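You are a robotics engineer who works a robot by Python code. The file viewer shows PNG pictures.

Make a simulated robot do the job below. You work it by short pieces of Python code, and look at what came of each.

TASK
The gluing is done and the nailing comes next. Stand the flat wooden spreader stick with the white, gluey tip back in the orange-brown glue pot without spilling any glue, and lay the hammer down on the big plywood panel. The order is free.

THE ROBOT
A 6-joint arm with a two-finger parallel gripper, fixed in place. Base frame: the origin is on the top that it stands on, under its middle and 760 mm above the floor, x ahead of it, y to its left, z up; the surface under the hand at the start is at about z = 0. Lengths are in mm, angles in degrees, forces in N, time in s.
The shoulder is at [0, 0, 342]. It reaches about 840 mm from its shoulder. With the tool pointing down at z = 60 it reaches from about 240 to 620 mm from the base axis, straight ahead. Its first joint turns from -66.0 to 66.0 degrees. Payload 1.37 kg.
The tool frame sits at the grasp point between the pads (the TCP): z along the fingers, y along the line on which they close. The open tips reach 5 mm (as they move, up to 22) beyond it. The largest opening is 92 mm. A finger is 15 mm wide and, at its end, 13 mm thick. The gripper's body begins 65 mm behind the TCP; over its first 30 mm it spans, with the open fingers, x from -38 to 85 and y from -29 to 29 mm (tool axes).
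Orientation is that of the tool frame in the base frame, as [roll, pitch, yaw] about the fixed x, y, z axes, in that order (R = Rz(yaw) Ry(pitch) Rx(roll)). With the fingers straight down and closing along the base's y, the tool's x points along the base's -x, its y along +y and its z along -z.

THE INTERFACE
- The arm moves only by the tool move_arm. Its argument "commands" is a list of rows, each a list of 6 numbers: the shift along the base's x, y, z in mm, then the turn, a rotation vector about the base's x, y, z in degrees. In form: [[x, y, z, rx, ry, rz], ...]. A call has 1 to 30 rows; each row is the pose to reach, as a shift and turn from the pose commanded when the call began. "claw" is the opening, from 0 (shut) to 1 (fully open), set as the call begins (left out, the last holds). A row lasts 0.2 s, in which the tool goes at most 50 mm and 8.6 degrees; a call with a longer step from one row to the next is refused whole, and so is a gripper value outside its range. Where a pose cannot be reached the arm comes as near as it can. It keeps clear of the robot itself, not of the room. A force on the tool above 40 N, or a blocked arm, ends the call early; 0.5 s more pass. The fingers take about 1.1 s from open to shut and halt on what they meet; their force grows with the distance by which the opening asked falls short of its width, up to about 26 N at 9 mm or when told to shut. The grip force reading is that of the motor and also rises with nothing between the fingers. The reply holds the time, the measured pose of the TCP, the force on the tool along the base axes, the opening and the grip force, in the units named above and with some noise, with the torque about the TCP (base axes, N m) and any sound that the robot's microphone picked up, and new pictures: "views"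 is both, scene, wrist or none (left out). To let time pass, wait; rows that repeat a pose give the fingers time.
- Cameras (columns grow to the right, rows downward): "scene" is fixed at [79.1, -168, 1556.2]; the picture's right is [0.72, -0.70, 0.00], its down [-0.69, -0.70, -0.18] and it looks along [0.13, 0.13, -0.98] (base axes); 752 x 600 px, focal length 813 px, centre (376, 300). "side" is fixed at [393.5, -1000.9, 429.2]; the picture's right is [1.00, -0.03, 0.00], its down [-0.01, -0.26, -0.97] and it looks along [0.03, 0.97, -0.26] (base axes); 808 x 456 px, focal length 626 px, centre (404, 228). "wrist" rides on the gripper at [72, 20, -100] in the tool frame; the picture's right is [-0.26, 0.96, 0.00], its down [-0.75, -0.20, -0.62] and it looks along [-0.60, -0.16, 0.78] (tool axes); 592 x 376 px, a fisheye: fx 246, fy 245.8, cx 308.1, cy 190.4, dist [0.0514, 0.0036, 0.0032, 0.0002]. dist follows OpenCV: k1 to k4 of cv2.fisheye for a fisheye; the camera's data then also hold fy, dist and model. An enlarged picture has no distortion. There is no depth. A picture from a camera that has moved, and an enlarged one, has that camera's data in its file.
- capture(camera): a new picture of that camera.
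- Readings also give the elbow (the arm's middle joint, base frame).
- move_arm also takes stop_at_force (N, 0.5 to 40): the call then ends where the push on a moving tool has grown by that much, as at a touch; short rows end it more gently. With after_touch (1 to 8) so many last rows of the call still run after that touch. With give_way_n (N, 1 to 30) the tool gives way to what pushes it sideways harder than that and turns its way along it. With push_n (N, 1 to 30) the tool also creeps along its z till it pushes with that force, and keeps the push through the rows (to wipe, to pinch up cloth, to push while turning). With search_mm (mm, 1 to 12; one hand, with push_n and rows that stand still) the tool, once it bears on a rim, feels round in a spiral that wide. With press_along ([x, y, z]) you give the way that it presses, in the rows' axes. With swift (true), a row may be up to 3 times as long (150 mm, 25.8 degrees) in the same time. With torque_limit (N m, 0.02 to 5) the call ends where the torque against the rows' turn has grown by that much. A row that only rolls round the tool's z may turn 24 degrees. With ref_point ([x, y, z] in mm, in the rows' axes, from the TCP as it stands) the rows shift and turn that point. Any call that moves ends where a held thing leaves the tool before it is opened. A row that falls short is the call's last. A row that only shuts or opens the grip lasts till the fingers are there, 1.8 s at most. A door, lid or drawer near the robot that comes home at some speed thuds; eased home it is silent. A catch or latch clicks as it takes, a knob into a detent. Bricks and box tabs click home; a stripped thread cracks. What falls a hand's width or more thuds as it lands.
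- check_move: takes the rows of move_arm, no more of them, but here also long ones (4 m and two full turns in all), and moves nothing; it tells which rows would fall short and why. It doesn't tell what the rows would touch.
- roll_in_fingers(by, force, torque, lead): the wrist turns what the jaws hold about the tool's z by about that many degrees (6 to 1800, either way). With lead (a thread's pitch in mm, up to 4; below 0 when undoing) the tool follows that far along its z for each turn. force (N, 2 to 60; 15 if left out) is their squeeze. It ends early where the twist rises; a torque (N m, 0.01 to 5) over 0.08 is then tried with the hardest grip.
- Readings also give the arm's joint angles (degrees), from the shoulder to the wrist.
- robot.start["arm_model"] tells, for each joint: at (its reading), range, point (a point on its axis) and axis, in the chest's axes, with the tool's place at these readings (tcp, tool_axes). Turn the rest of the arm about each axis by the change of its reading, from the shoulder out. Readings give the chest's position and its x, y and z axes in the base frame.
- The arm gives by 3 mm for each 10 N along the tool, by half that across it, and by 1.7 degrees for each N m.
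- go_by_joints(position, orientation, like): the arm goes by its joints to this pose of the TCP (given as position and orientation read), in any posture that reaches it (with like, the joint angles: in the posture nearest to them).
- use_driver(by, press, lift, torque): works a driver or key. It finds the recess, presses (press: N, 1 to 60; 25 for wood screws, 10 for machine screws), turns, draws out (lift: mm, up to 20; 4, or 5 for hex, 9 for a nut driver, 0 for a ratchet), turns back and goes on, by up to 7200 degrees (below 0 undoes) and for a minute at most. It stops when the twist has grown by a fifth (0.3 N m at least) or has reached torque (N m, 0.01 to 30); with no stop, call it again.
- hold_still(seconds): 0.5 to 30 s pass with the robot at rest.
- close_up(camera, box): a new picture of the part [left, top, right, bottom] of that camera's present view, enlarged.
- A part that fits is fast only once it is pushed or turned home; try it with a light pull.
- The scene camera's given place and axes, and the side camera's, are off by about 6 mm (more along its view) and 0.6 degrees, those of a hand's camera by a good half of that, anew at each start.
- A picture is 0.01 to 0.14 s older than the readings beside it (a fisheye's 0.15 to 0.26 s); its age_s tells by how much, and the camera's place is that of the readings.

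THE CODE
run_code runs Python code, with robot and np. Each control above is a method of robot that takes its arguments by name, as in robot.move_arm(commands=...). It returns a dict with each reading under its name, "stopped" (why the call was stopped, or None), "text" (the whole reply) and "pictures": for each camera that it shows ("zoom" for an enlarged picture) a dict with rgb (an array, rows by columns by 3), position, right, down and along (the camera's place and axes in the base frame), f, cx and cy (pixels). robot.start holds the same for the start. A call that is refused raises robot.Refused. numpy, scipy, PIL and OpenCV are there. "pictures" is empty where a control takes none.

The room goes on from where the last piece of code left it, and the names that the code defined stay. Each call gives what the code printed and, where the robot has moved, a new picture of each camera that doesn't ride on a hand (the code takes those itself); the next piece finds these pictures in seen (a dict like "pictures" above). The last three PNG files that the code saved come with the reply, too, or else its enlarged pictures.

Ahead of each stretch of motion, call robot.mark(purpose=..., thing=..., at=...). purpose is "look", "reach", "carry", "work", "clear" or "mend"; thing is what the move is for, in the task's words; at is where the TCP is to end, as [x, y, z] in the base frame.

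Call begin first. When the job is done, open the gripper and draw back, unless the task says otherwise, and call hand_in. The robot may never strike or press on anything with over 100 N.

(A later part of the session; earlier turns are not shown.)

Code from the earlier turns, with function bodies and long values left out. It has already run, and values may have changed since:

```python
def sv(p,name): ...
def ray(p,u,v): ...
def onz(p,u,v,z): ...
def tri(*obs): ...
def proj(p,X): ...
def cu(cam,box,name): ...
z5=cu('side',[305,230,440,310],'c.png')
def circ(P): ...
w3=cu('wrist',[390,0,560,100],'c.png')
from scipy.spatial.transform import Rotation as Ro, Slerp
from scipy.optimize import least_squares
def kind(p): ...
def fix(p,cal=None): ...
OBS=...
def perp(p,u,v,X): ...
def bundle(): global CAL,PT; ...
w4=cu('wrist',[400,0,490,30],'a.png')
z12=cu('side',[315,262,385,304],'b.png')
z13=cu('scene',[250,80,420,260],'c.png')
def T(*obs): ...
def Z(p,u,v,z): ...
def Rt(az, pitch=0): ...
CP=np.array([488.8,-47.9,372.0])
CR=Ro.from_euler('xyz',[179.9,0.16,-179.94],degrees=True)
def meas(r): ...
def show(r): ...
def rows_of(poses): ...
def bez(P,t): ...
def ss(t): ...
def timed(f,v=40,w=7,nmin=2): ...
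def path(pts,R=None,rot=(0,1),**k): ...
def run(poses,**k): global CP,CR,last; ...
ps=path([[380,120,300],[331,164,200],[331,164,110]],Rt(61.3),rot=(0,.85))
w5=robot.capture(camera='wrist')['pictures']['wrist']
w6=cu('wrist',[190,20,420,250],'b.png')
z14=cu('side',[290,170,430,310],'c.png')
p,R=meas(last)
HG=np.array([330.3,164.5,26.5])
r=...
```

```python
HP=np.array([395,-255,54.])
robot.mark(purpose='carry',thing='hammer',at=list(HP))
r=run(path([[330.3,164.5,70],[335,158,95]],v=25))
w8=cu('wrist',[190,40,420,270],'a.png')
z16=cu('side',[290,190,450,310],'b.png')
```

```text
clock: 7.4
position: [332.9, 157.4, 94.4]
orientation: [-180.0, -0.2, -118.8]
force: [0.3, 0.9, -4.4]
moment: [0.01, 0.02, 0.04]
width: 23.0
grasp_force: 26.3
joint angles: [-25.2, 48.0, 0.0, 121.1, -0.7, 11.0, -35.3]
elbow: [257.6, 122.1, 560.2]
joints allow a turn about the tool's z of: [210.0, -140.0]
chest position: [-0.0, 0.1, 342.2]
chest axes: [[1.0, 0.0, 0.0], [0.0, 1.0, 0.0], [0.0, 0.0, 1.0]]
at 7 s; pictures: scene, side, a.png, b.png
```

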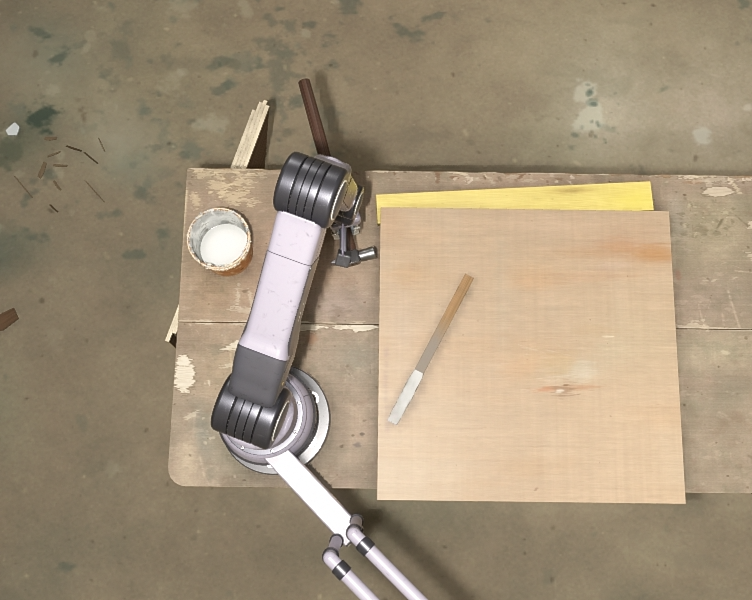

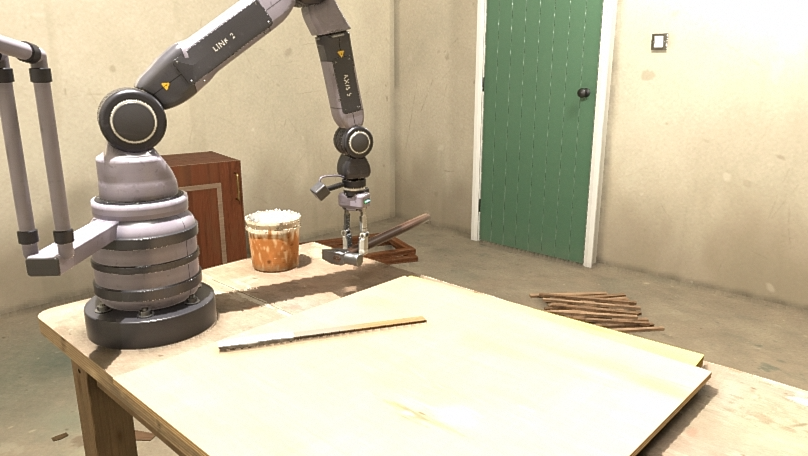

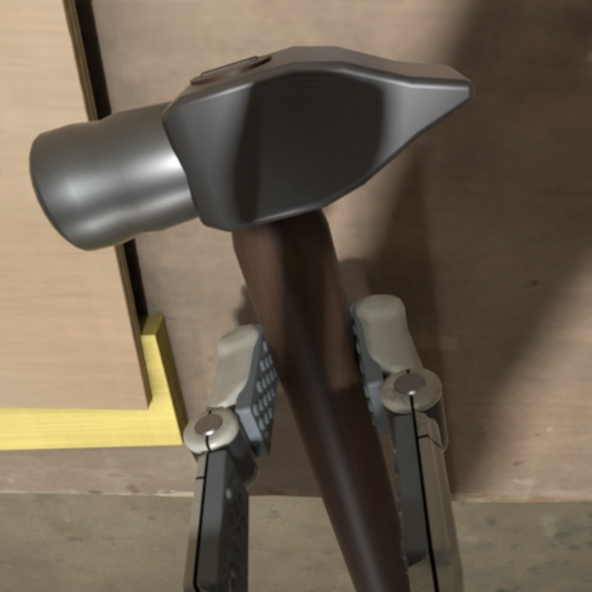

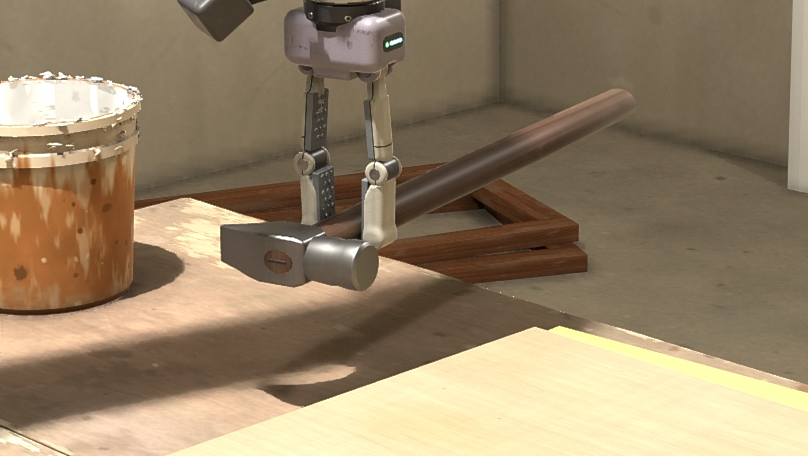

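```python
robot.mark(purpose='carry',thing='hammer',at=list(HP))
ps=path([[400,70,135],[420,-250,150],[395,-255,68]],Rt(0),rot=(0,.9),v=32,w=5)
print(len(ps),robot.check_move(commands=rows_of(ps))['text'])
r=run(ps)
if not r['stopped']:
    r=run([(np.array([395,-255,z]),CR) for z in (64,60,58,56,54.5,53,51.5,50,48)],stop_at_force=3.5)
w9=cu('wrist',[190,40,420,270],'a.png')
z17=cu('side',[310,300,680,440],'b.png')
```

```text
17 every row is in reach
clock: 11.2
position: [394.3, -255.2, 67.5]
orientation: [-179.8, 0.2, -179.8]
force: [-0.7, -0.3, -3.4]
moment: [0.03, 0.0, 0.02]
width: 23.0
grasp_force: 26.2
joint angles: [32.9, 58.4, 0.0, 96.3, 0.1, 25.0, -33.1]
elbow: [271.5, -174.8, 504.2]
joints allow a turn about the tool's z of: [200.0, -140.0]
chest position: [-0.0, 0.1, 342.2]
chest axes: [[1.0, 0.0, 0.0], [0.0, 1.0, 0.0], [0.0, 0.0, 1.0]]
clock: 13.3
position: [395.8, -255.2, 53.3]
orientation: [-179.8, 0.2, -179.8]
force: [0.1, 0.6, -3.1]
moment: [-0.02, 0.02, 0.03]
width: 23.0
grasp_force: 26.2
joint angles: [32.8, 60.5, 0.0, 95.5, 0.1, 23.8, -33.0]
elbow: [274.5, -177.9, 492.3]
joints allow a turn about the tool's z of: [200.0, -140.0]
chest position: [-0.0, 0.1, 342.2]
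chest axes: [[1.0, 0.0, 0.0], [0.0, 1.0, 0.0], [0.0, 0.0, 1.0]]
stopped in row 8: the force on the tool changed by as much as was asked; the commanded pose now lies on the row's line, as far along as the tool got
at 13 s; pictures: scene, side, a.png, b.png
```

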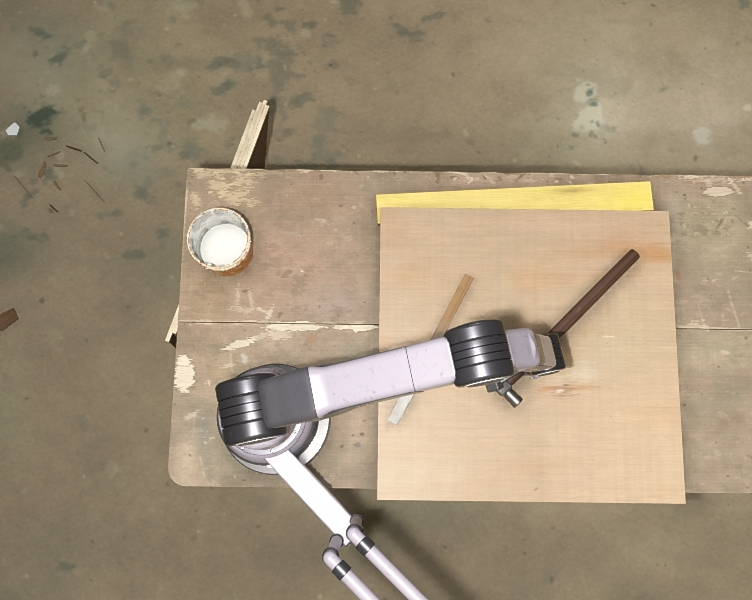

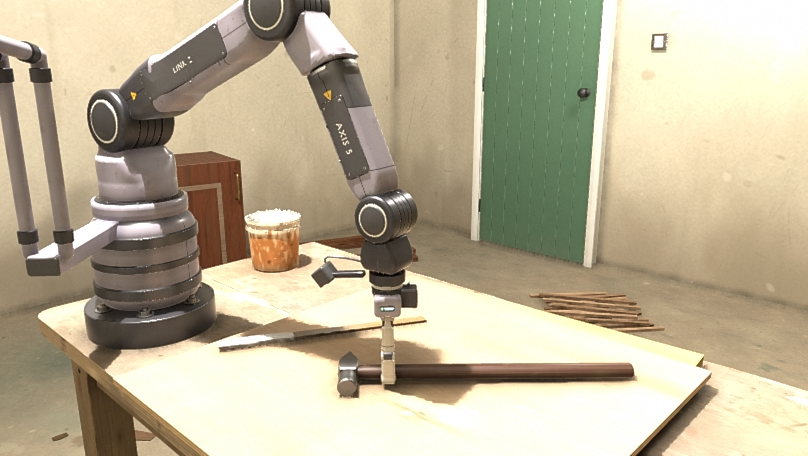

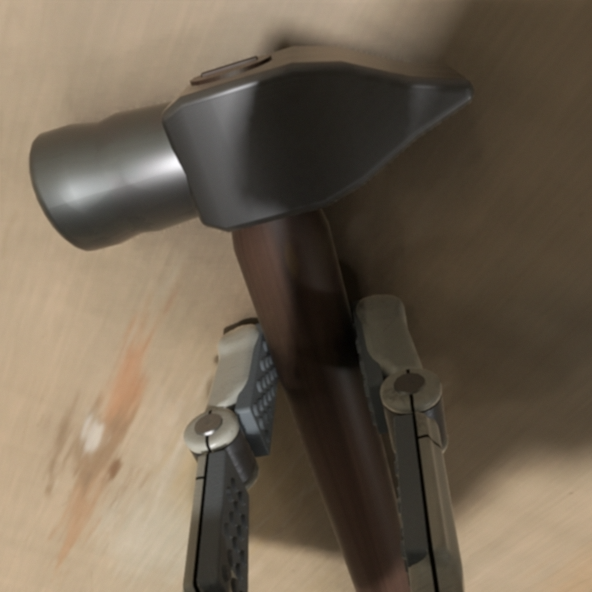

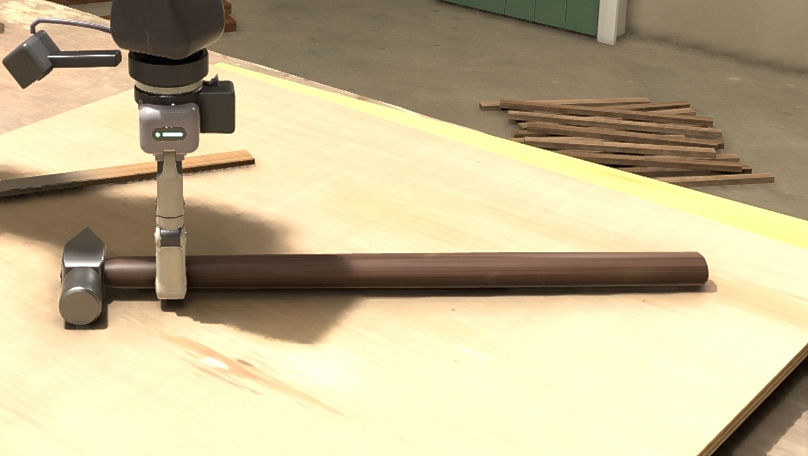

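```python
CP=np.array([395,-255,53.3]);CR=Rt(0)
AM=robot.start['arm_model'];IDX=[0,1,3,4,5,6]
def fk(q):
    R=Ro.identity();t=np.zeros(3)
    for qi,i in zip(q,IDX):
        a=np.array(AM['axis'][i]);a/=np.linalg.norm(a);p=np.array(AM['point'][i])
        Ri=Ro.from_rotvec(a*np.radians(qi-AM['at'][i]));ti=p-Ri.apply(p)
        t=t+R.apply(ti);R=R*Ri
    return R.apply(AM['tcp'])+t+[0,0,342.2],R*Ro.from_matrix(np.array(AM['tool_axes']).T)
def ik(p,R,q0):
    def f(q):
        a,b=fk(q);return np.r_[a-p,(b*R.inv()).as_rotvec(degrees=True)*3]
    s=least_squares(f,q0);return s.x
POT=np.array([154,305.3,0])
def stickpose(foot,h,lean,alpha,Lg):
    hv=np.array([np.cos(np.radians(h)),np.sin(np.radians(h)),0])
    u=hv*np.sin(np.radians(lean))+np.array([0,0,1])*np.cos(np.radians(lean))
    R=Rt(h,90-lean-alpha)
    return foot+u*Lg-R.apply([0,0,19.5]),R
for alpha,h,Lg in [(0,90,230),(0,110,230),(0,130,230),(0,-10,260),(20,17,270),(20,90,240),(30,17,270),(30,80,230),(15,100,230)]:
    hv=np.array([np.cos(np.radians(h)),np.sin(np.radians(h)),0])
    print('alpha',alpha,'h',h,'Lg',Lg)
    q=np.array([-55,10,110,0,20,0.])
    for foot,lean in [(POT+[0,0,150],28),(POT-hv*28+[0,0,15],30),(POT-hv*42+[0,0,6],41)]:
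        p,R=stickpose(foot,h,lean,alpha,Lg);q=ik(p,R,q);print('   ',p.round(0),q.round(0))
z18=cu('side',[370,300,440,340],'a.png')
z19=cu('side',[210,320,290,360],'b.png')
```

```text
alpha 0 h 90 Lg 230
    [154. 396. 362.] [-56.  13. 138. -51. -40.  25.]
    [154. 375. 224.] [-53.  38. 145. -35. -63.  -3.]
    [154. 399. 192.] [-59.  39. 138. -33. -47.   2.]
alpha 0 h 110 Lg 230
    [123. 391. 362.] [-52.  15. 134. -78. -50.  34.]
    [130. 371. 224.] [-49.  39. 140. -62. -60.   1.]
    [122. 394. 192.] [-56.  40. 135. -58. -46.   6.]
alpha 0 h 130 Lg 230
    [ 96. 375. 362.] [ -50.   18.  129.   82.   62. -143.]
    [109. 359. 224.] [ -47.   40.  133.   93.   59. -172.]
    [ 93. 377. 192.] [ -55.   41.  132.   98.   47. -170.]
alpha 0 h -10 Lg 260
    [257. 287. 389.] [-74.  16. 125. -75.  65. 136.]
    [238. 291. 250.] [-77.  36. 131. -85.  60. 165.]
    [266. 286. 215.] [-69.  37. 130. -90.  48. 163.]
alpha 20 h 17 Lg 270
    [263. 339. 403.] [-65.   9. 118. -57.  37.  90.]
    [244. 333. 264.] [-67.  25. 131. -96.  30. 140.]
    [274. 342. 227.] [-60.  31. 122. -77.  20. 115.]
alpha 20 h 90 Lg 240
    [154. 405. 376.] [-61.   9. 124.  66.  21. -87.]
    [154. 385. 238.] [ -59.   27.  136.  133.   27. -161.]
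    [154. 411. 204.] [ -64.   33.  125.  113.   13. -136.]
alpha 30 h 17 Lg 270
    [265. 339. 405.] [-62.  10. 111. -35.  40.  68.]
    [247. 334. 266.] [-63.  23. 125. -67.  23. 108.]
    [277. 343. 228.] [-56.  31. 116. -35.  21.  71.]
alpha 30 h 80 Lg 230
    [171. 401. 370.] [-63.  11. 118.  25.  22. -38.]
    [167. 381. 231.] [-62.  27. 131. -53. -11.  37.]
    [172. 406. 198.] [ -65.   34.  119. -148.   -9.  134.]
alpha 15 h 100 Lg 230
    [138. 398. 366.] [ -58.   10.  128.   85.   30. -115.]
    [141. 377. 228.] [ -56.   31.  138.  126.   38. -167.]
    [137. 402. 196.] [ -62.   35.  130.  121.   24. -156.]
at 13 s; pictures: a.png, b.png
```

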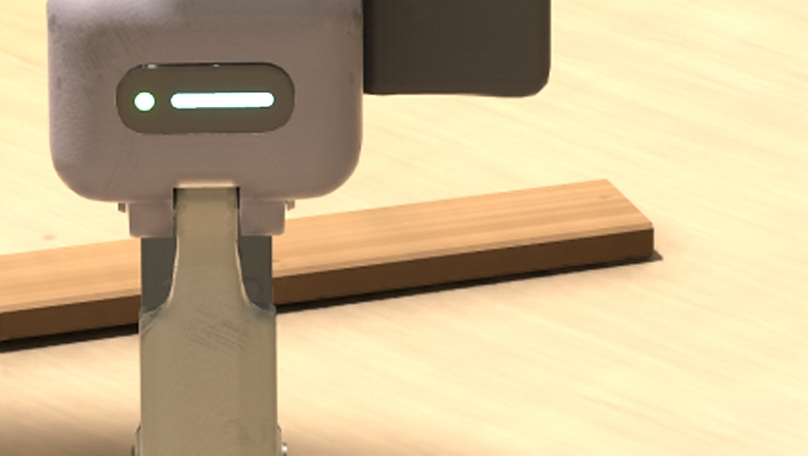

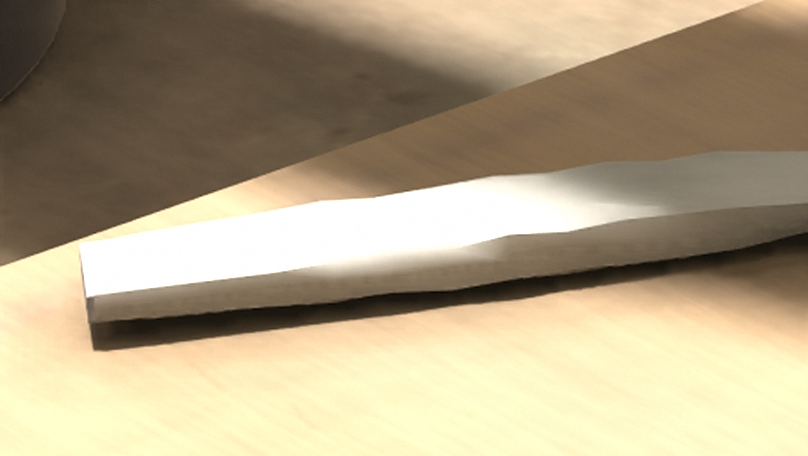

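```python
TIP=(PT['tn']+PT['tf'])/2;END=(PT['hn']+PT['hf'])/2
ud=(END-TIP)/np.linalg.norm(END-TIP);AZ=np.degrees(np.arctan2(ud[1],ud[0]))
RG=Rt(AZ,-30);G=TIP+ud*255;G[2]=28.5
SG=G-RG.apply([-5,0,19.5]);print(AZ,G,SG)
robot.mark(purpose='clear',thing='hammer',at=[395,-255,53.3])
r=run([(CP,CR)],claw=0.46)
robot.mark(purpose='reach',thing='spreader stick',at=[float(x) for x in SG])
ps=path([[395,-255,130],[395,-255,165],SG+[10,3,110],SG+[0,0,28]],RG,rot=(.25,.92),v=35,w=6)
print(len(ps),[p.round(0).tolist() for p,_ in ps],robot.check_move(commands=rows_of(ps))['text'])
r=run(ps)
w10=cu('wrist',[170,0,430,260],'a.png')
z20=cu('side',[350,280,450,340],'b.png')
```

```text
17.41197709991221 [393.7196093  -80.44130882  28.5       ] [398.89113175 -78.81946462  47.88749537]
clock: 14.2
position: [394.9, -254.8, 53.7]
orientation: [-179.8, 0.2, -179.8]
force: [-1.0, 0.3, -0.6]
mean force: [0.02, -0.01, -0.76]
moment: [-0.02, 0.0, -0.01]
width: 41.9
grasp_force: 0.1
joint angles: [32.9, 60.5, 0.0, 95.5, 0.1, 23.8, -33.1]
elbow: [274.5, -177.9, 492.3]
joints allow a turn about the tool's z of: [200.0, -140.0]
chest position: [-0.0, 0.1, 342.2]
chest axes: [[1.0, 0.0, 0.0], [0.0, 1.0, 0.0], [0.0, 0.0, 1.0]]
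11 [[395.0, -255.0, 64.0], [395.0, -254.0, 87.0], [396.0, -244.0, 117.0], [397.0, -227.0, 133.0], [399.0, -202.0, 141.0], [400.0, -170.0, 143.0], [402.0, -137.0, 137.0], [402.0, -107.0, 123.0], [402.0, -86.0, 103.0], [400.0, -79.0, 85.0], [399.0, -79.0, 76.0]] every row is in reach
clock: 16.8
position: [398.8, -77.7, 76.2]
orientation: [-179.9, -30.0, -162.6]
force: [-0.2, 0.8, 0.3]
moment: [-0.02, -0.02, -0.04]
width: 41.9
grasp_force: 0.0
joint angles: [5.6, 63.1, 0.0, 88.4, -13.5, 57.2, -12.8]
elbow: [334.2, -32.4, 474.7]
joints allow a turn about the tool's z of: [180.0, -160.0]
chest position: [-0.0, 0.1, 342.2]
chest axes: [[1.0, 0.0, 0.0], [0.0, 1.0, 0.0], [0.0, 0.0, 1.0]]
at 17 s; pictures: scene, side, a.png, b.png
```

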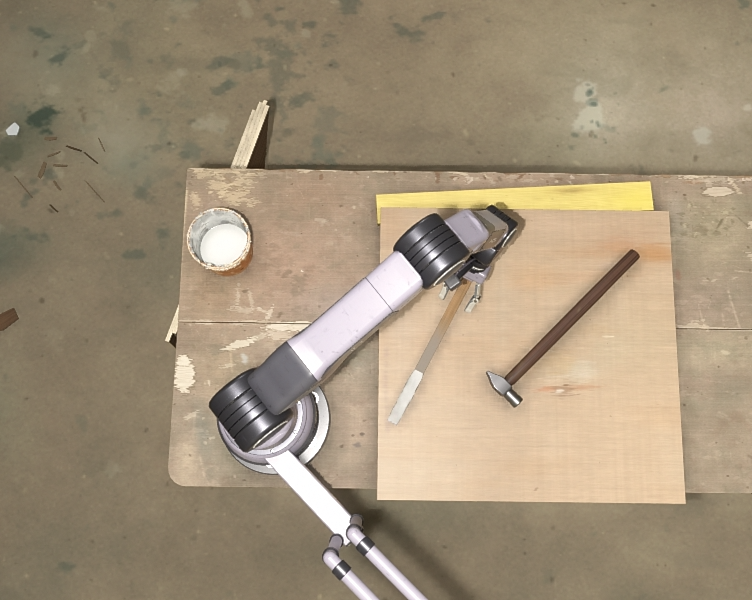

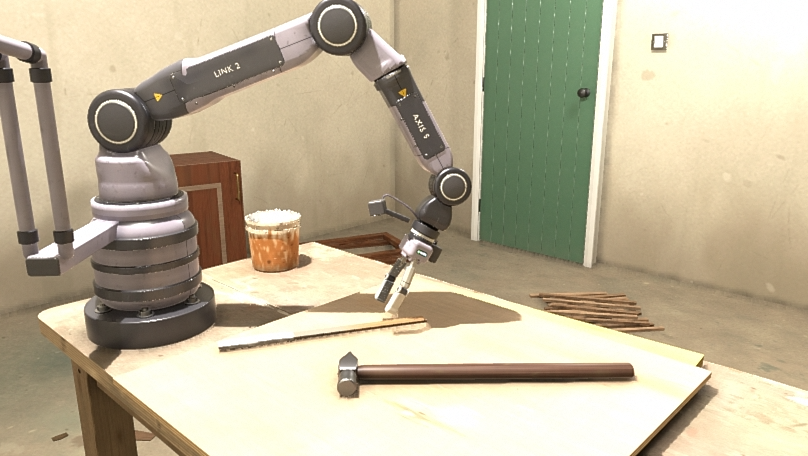

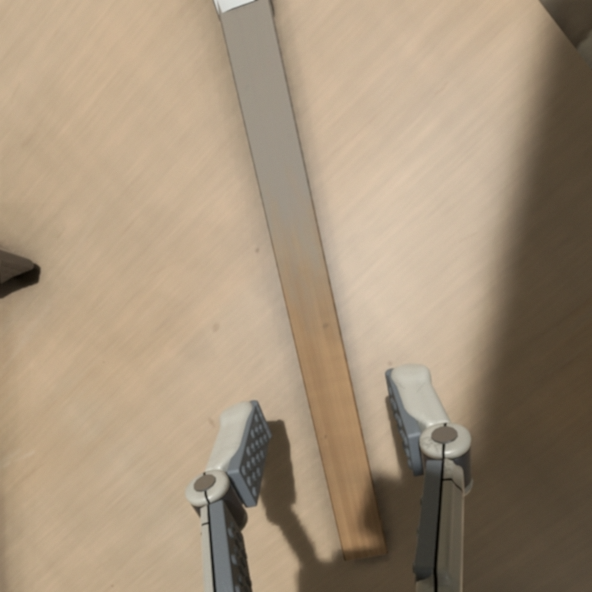

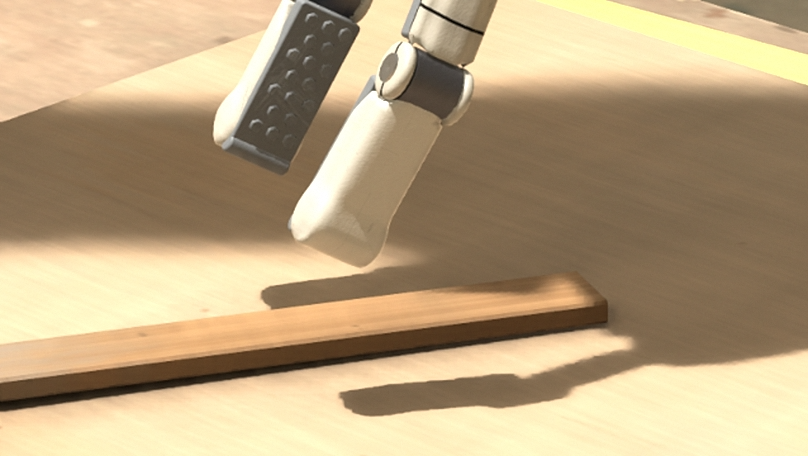

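```python
p,R=meas(last)
for u,v,z in [(345,558,30.3),(386,555,30.3),(302,375,31),(347,365,31),(222,15,33),(268,5,33)]:
    X=Z(w10,u,v,z);print(X,R.inv().apply(X-p).round(1))
for s in (-1,1):print(proj(fix(w10),p+R.apply([7.5,s*21,21.5])))
print(proj(fix(z20),p+R.apply([-7.5,21,21.5])),proj(fix(z20),p+R.apply([7.5,21,21.5])))
```

```text
[457.2 -68.5  30.3] [-73.6  -8.7  10.5]
[453.5 -51.6  30.3] [-74.9   8.6   9.7]
[382.1 -92.4  31. ] [-5.  -8.9 49.3]
[376.9 -74.9  31. ] [-5.2  9.3 49.2]
[ 259.2 -129.7   33. ] [107.2  -7.7 111.8]
[ 256.6 -113.1   33. ] [105.1   8.9 110.5]
[254.22271605 391.60359357]
[378.59587367 362.21667976]
[275.53550352 183.64920917] [215.81134394 157.75189274]
at 17 s; pictures: none, as the robot has not moved
```

```python
robot.mark(purpose='reach',thing='spreader stick',at=[398.9,-78.2,47.5])
r=run([(np.array([398.9,-78.2,z]),RG) for z in (71,66,61,56,52.5,50.5,49.3,48.3,47.3,46.3,45.3,44.3,43.3)],claw=0.34,stop_at_force=2.5)
w11=cu('wrist',[230,110,400,260],'a.png')
z21=cu('side',[350,290,450,350],'b.png')
```

```text
clock: 19.2
position: [399.4, -77.8, 47.3]
orientation: [180.0, -30.0, -162.6]
force: [0.4, -0.4, 0.2]
moment: [0.02, 0.0, -0.01]
width: 31.3
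grasp_force: 0.0
joint angles: [5.6, 66.9, 0.0, 86.7, -13.8, 55.2, -12.2]
elbow: [340.0, -35.0, 454.3]
joints allow a turn about the tool's z of: [180.0, -160.0]
chest position: [-0.0, 0.1, 342.2]
chest axes: [[1.0, 0.0, 0.0], [0.0, 1.0, 0.0], [0.0, 0.0, 1.0]]
stopped in row 10: the force on the tool changed by as much as was asked; the commanded pose now lies on the row's line, as far along as the tool got
at 19 s; pictures: scene, side, a.png, b.png
```

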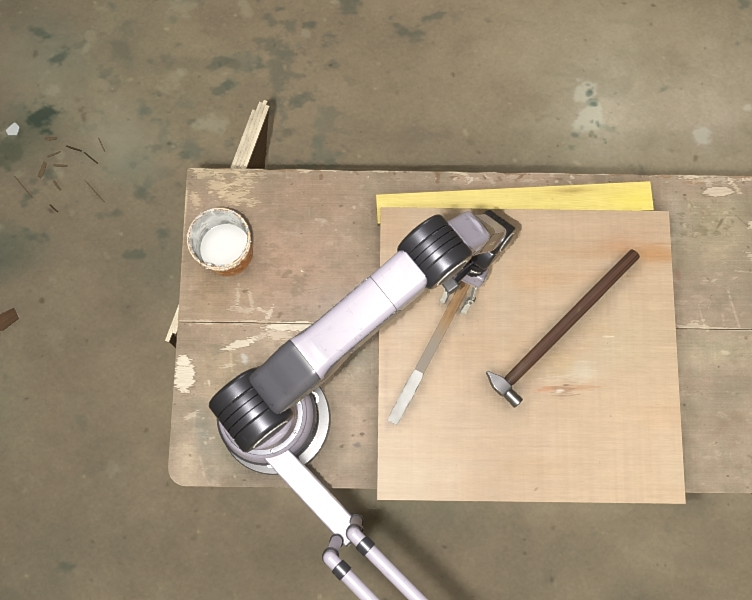

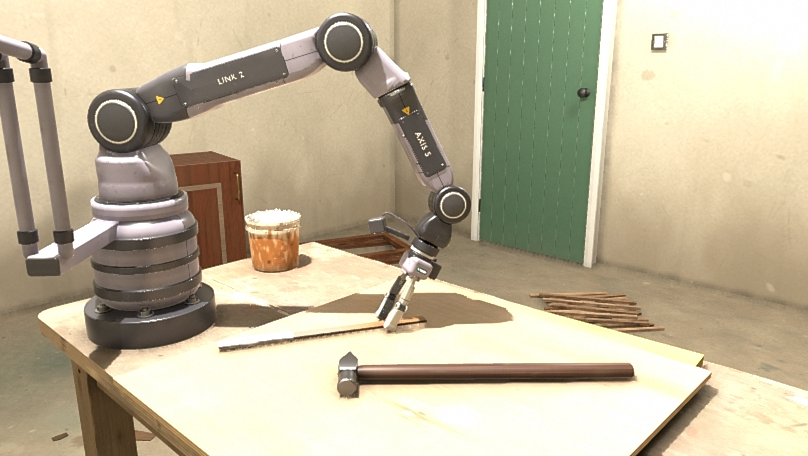

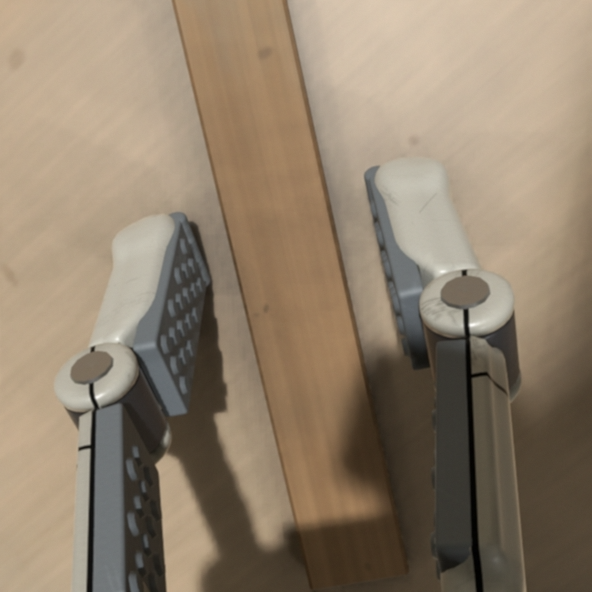

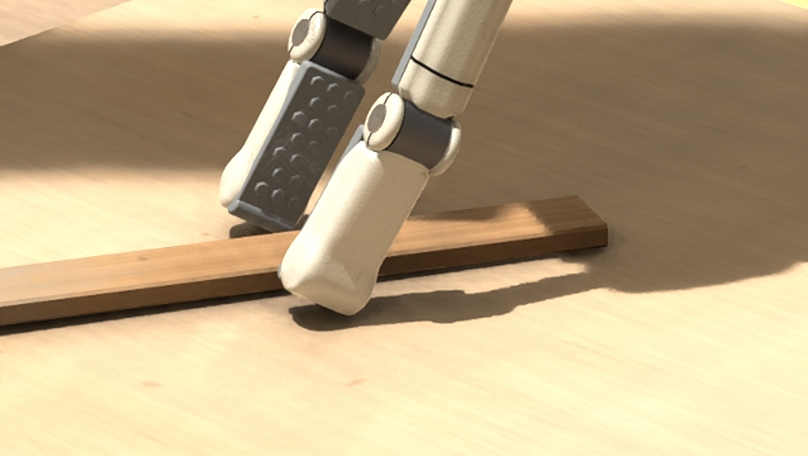

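```python
CP=np.array([398.9,-78.2,47.3]);CR=RG
r=run([(CP,CR)],claw=0.0)
pg,Rg=meas(r)
w12=cu('wrist',[170,0,430,260],'a.png')
z22=cu('side',[350,290,450,350],'b.png')
```

```text
clock: 20.2
position: [399.6, -77.5, 49.3]
orientation: [180.0, -30.0, -162.6]
force: [-0.2, 0.2, 2.1]
mean force: [0.0, 0.17, 1.21]
moment: [0.02, -0.02, -0.01]
width: 19.3
grasp_force: 26.4
joint angles: [5.6, 66.8, 0.0, 86.7, -13.8, 55.3, -12.3]
elbow: [340.0, -35.0, 454.3]
joints allow a turn about the tool's z of: [180.0, -160.0]
chest position: [-0.0, 0.1, 342.2]
chest axes: [[1.0, 0.0, 0.0], [0.0, 1.0, 0.0], [0.0, 0.0, 1.0]]
at 20 s; pictures: scene, side, a.png, b.png
```

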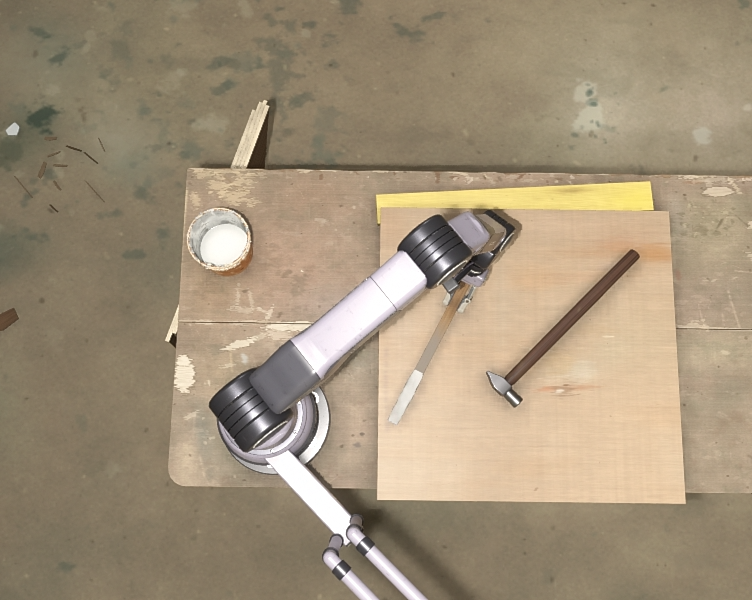

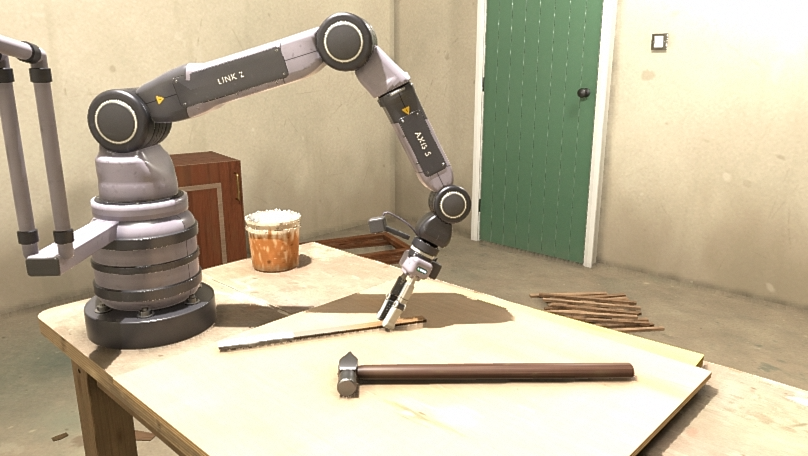

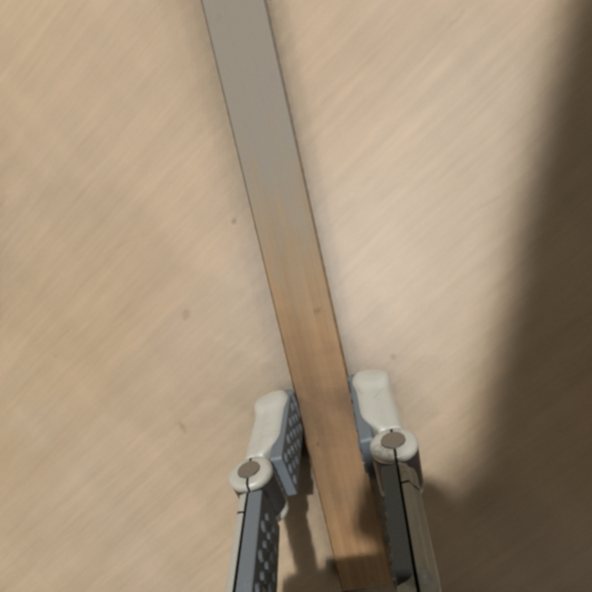

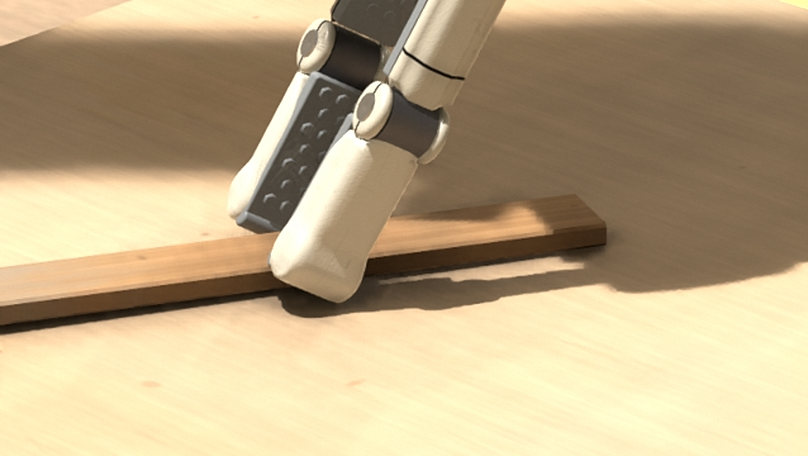

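```python
robot.mark(purpose='carry',thing='spreader stick',at=[270,340,215])
r=run(path([[398.9,-78.2,85],[402,-73,110]],v=22))
w13=cu('wrist',[170,0,430,260],'a.png')
z23=cu('side',[200,240,450,370],'b.png')
```

```text
clock: 22.1
position: [401.4, -74.7, 111.9]
orientation: [180.0, -30.0, -162.6]
force: [0.4, -0.1, -0.5]
moment: [0.01, -0.02, 0.01]
width: 0.0
grasp_force: 14.7
joint angles: [5.2, 58.7, 0.0, 89.7, -12.8, 60.3, -13.4]
elbow: [321.6, -28.6, 501.1]
joints allow a turn about the tool's z of: [180.0, -160.0]
chest position: [-0.0, 0.1, 342.2]
chest axes: [[1.0, 0.0, 0.0], [0.0, 1.0, 0.0], [0.0, 0.0, 1.0]]
stopped in row 6: the held thing left the tool; the commanded pose is now the measured one
at 22 s; pictures: scene, side, a.png, b.png
```

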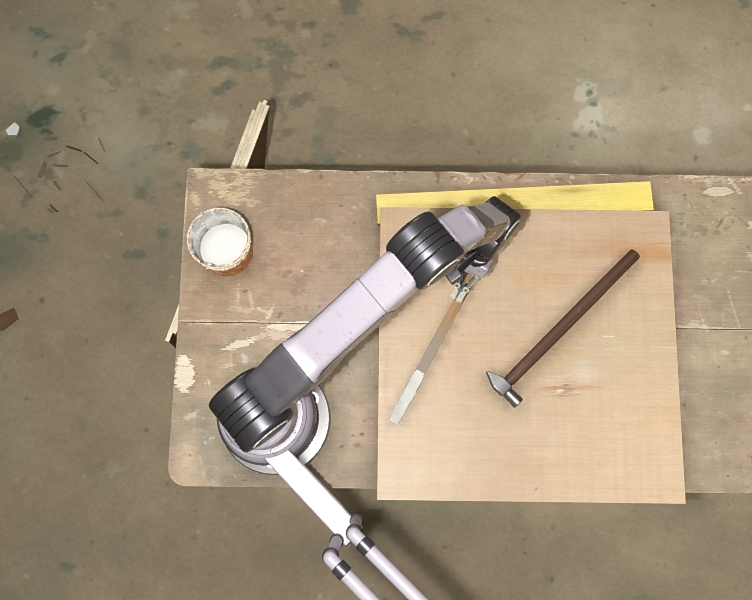

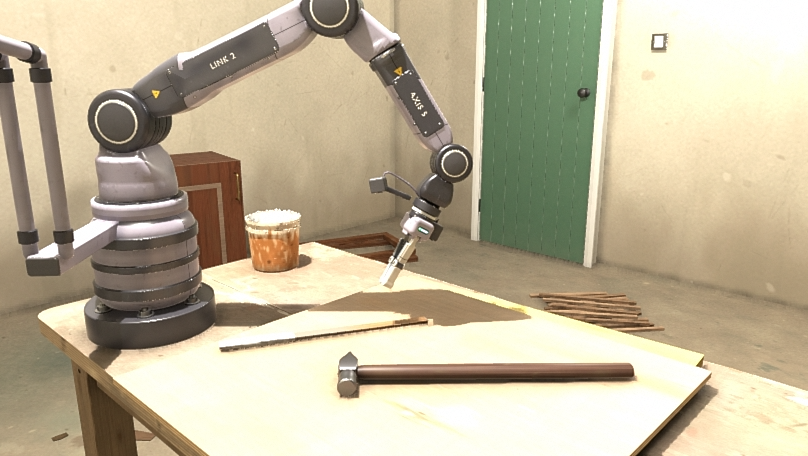

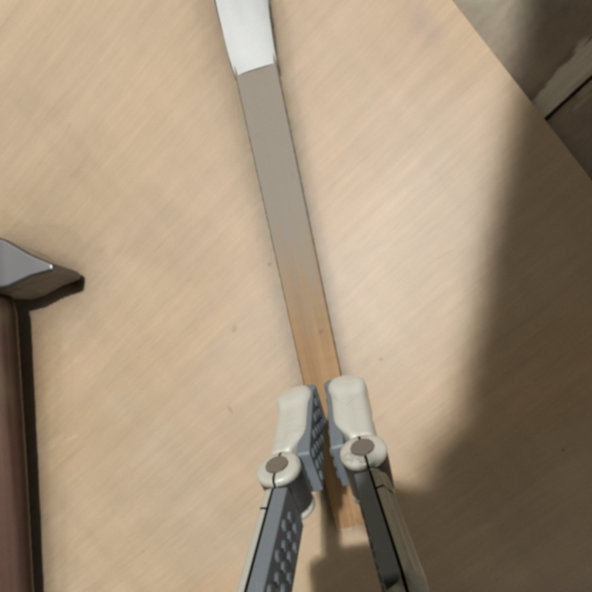

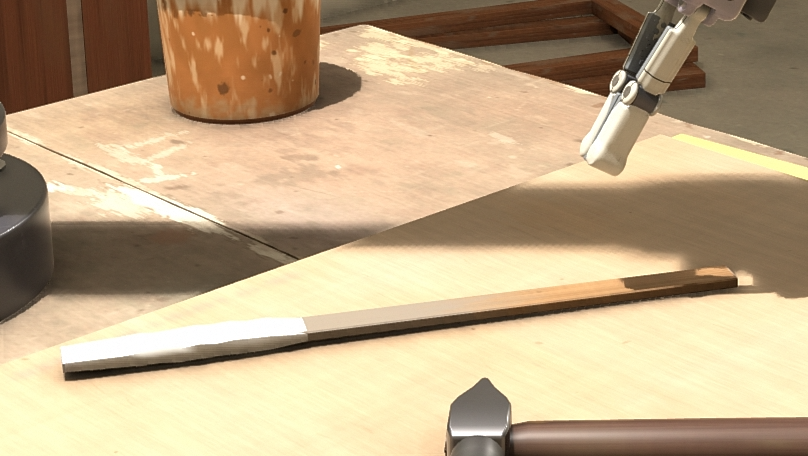

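```python
for u,v,z in [(341,528,30.3),(366,524,30.3),(302,380,31),(341,372,31),(238,74,33),(276,64,33)]: print(Z(w13,u,v,z))
z24=cu('scene',[360,250,510,440],'a.png')
w14=cu('wrist',[280,140,350,210],'b.png')
z25=cu('side',[300,305,440,350],'c.png')
for h in (95,110,125,135,145):
    hv=np.array([np.cos(np.radians(h)),np.sin(np.radians(h)),0])
    print('h',h)
    q=np.array([-50,18,129,82,62,-143.])
    for foot,lean in [(POT+[0,0,150],35),(POT-hv*35+[0,0,12],35),(POT-hv*42+[0,0,5],41)]:
        p,R=stickpose(foot,h,lean,0,210);q=ik(p,R,q);print('   ',p.round(0),q.round(0))
```

```text
[460.4 -69.4  30.3]
[456.7 -57.   30.3]
[387.4 -94.9  31. ]
[382.1 -76.2  31. ]
[ 257.4 -132.5   33. ]
[ 253.7 -115.7   33. ]
h 95
    [145. 409. 333.] [ -58.   17.  134.  120.   35. -149.]
    [148. 375. 195.] [ -53.   42.  143.  140.   58. -183.]
    [147. 386. 176.] [ -56.   43.  139.  142.   50. -181.]
h 110
    [118. 403. 333.] [ -56.   18.  132.  101.   43. -143.]
    [130. 371. 195.] [ -50.   42.  139.  121.   55. -181.]
    [126. 381. 176.] [ -54.   43.  136.  123.   48. -179.]
h 125
    [ 94. 391. 333.] [ -55.   20.  129.   85.   51. -141.]
    [114. 362. 195.] [ -48.   42.  134.  101.   54. -176.]
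    [108. 372. 176.] [ -53.   43.  133.  105.   48. -175.]
h 135
    [ 80. 379. 333.] [ -54.   21.  128.   77.   56. -141.]
    [105. 354. 195.] [ -48.   43.  131.   89.   55. -173.]
    [ 97. 363. 176.] [ -52.   44.  131.   92.   49. -172.]
h 145
    [ 68. 365. 333.] [ -54.   22.  126.   68.   62. -142.]
    [ 97. 345. 195.] [ -48.   44.  128.   77.   56. -170.]
    [ 88. 352. 176.] [ -52.   44.  128.   81.   50. -170.]
at 22 s; pictures: a.png, b.png, c.png
```

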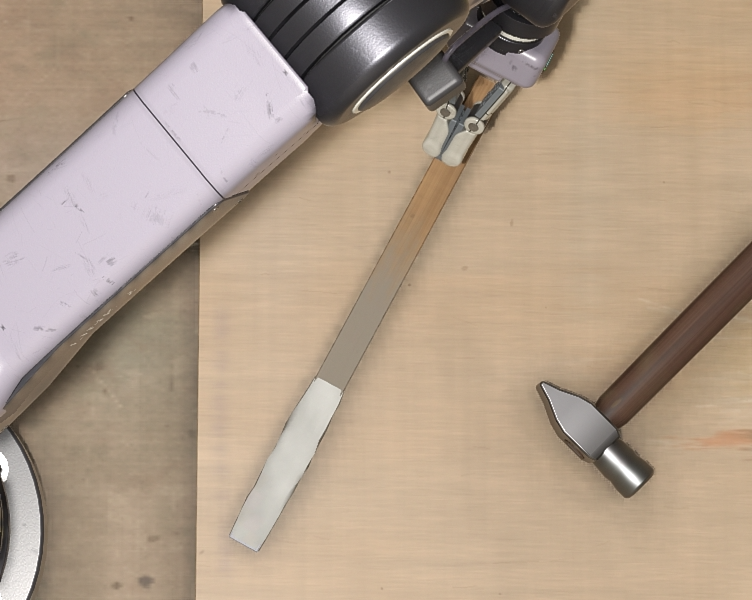

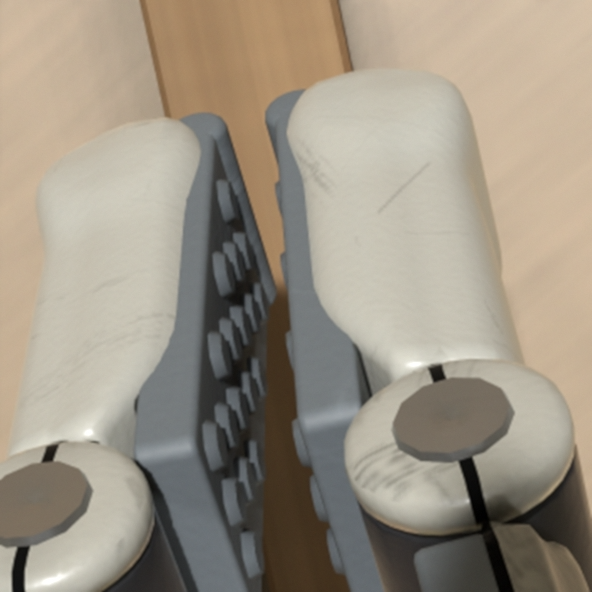

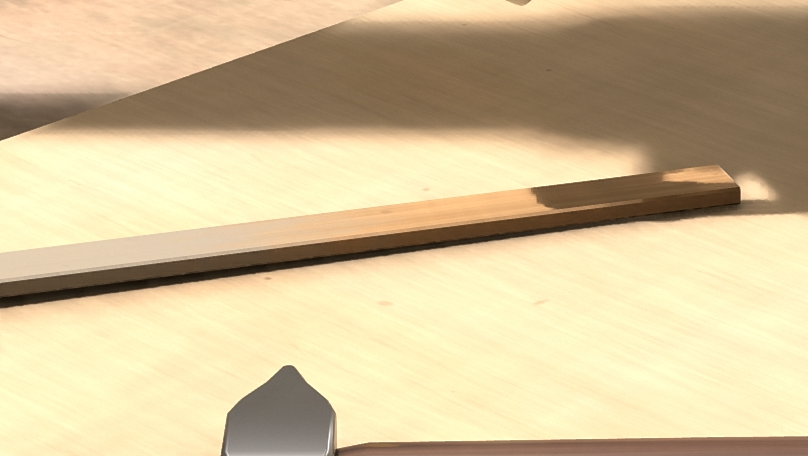

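```python
RG=Rt(16.9,0.4);SG=np.array([354.7,-95.0,47])
robot.mark(purpose='mend',thing='spreader stick',at=list(SG))
r=run(path([[365,-90,108],SG+[0,0,40],SG+[0,0,11]],RG,rot=(0,.8),v=25,w=7),claw=0.33)
r=run([(np.array([SG[0],SG[1],z]),RG) for z in (54,51,49.3,48.3,47.3,46.3,45.3,44.3,43.3)],stop_at_force=2.5)
w15=cu('wrist',[230,90,400,240],'a.png')
z26=cu('side',[320,295,420,355],'b.png')
```

```text
clock: 24.0
position: [354.7, -93.8, 57.1]
orientation: [-180.0, 0.6, -163.0]
force: [-0.1, -0.2, 0.3]
moment: [0.04, 0.03, 0.0]
width: 30.1
grasp_force: 0.1
joint angles: [15.1, 54.0, 0.0, 120.5, 3.5, 5.0, -35.6]
elbow: [298.5, -78.4, 529.0]
joints allow a turn about the tool's z of: [210.0, -140.0]
chest position: [-0.0, 0.1, 342.2]
chest axes: [[1.0, 0.0, 0.0], [0.0, 1.0, 0.0], [0.0, 0.0, 1.0]]
clock: 25.7
position: [355.9, -93.9, 47.5]
orientation: [-180.0, 0.6, -163.0]
force: [-0.2, 0.7, -0.1]
moment: [0.02, -0.02, 0.0]
width: 30.1
grasp_force: 0.1
joint angles: [14.9, 55.5, 0.0, 119.9, 4.1, 4.1, -36.0]
elbow: [304.2, -82.7, 518.9]
joints allow a turn about the tool's z of: [210.0, -140.0]
chest position: [-0.0, 0.1, 342.2]
chest axes: [[1.0, 0.0, 0.0], [0.0, 1.0, 0.0], [0.0, 0.0, 1.0]]
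stopped in row 6: the force on the tool changed by as much as was asked; the commanded pose now lies on the row's line, as far along as the tool got
at 26 s; pictures: scene, side, a.png, b.png
```

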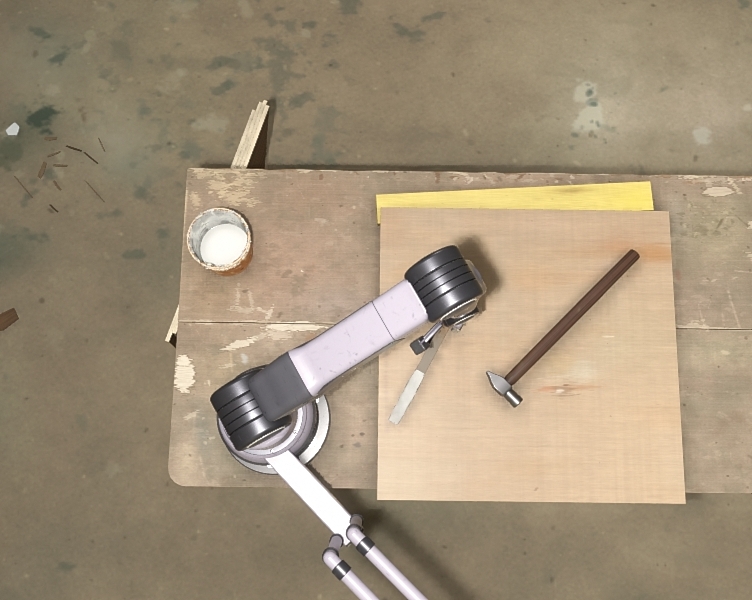

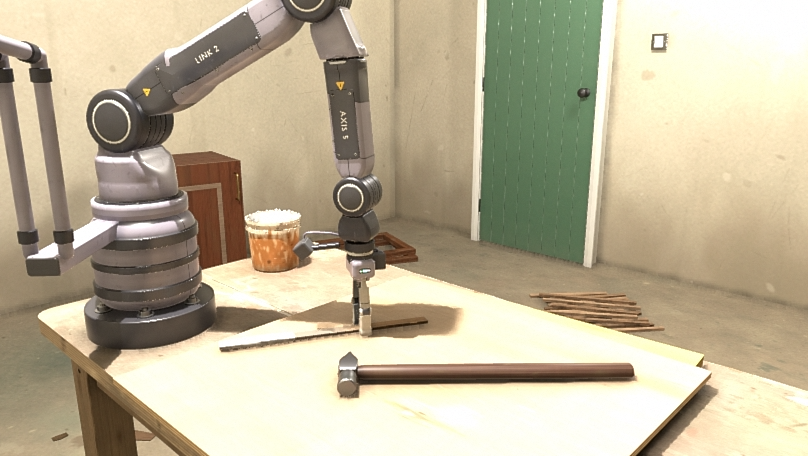

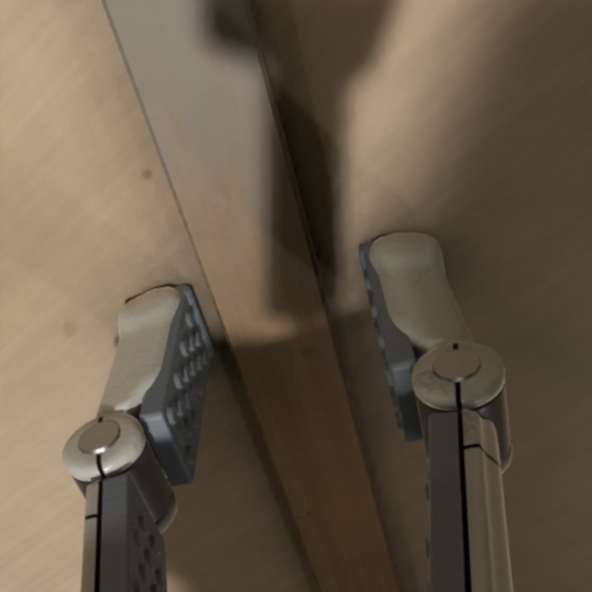

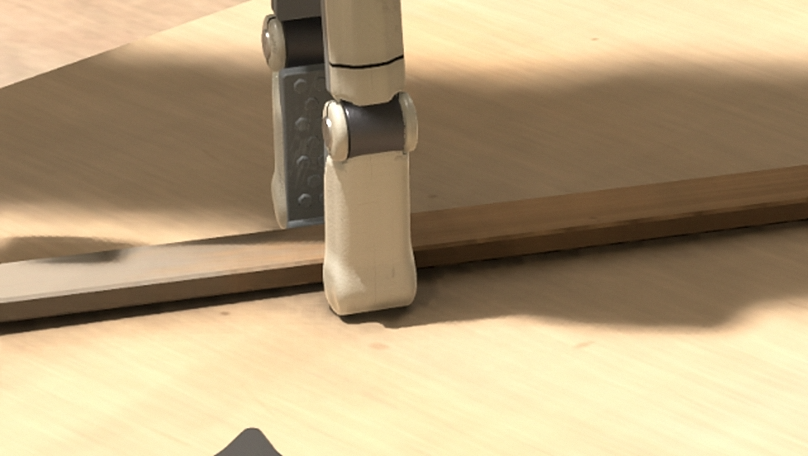

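```python
CP=np.array([SG[0],SG[1],47.3]);CR=RG
r=run([(CP,CR)],claw=0.0)
pg,Rg=meas(r);qg=np.array(r['joint angles'])[IDX]
w16=cu('wrist',[170,0,430,260],'a.png')
z27=cu('side',[320,295,420,355],'b.png')
w17=cu('wrist',[270,130,360,210],'c.png')
```

```text
clock: 26.6
position: [355.5, -93.9, 48.5]
orientation: [180.0, 0.5, -163.0]
force: [1.0, 0.1, 1.6]
mean force: [-0.2, -0.34, 0.77]
moment: [0.02, -0.03, 0.04]
width: 19.2
grasp_force: 25.6
joint angles: [14.9, 55.5, 0.0, 119.7, 3.9, 4.4, -35.7]
elbow: [302.9, -80.7, 516.4]
joints allow a turn about the tool's z of: [210.0, -140.0]
chest position: [-0.0, 0.1, 342.2]
chest axes: [[1.0, 0.0, 0.0], [0.0, 1.0, 0.0], [0.0, 0.0, 1.0]]
at 27 s; pictures: scene, side, a.png, b.png, c.png
```

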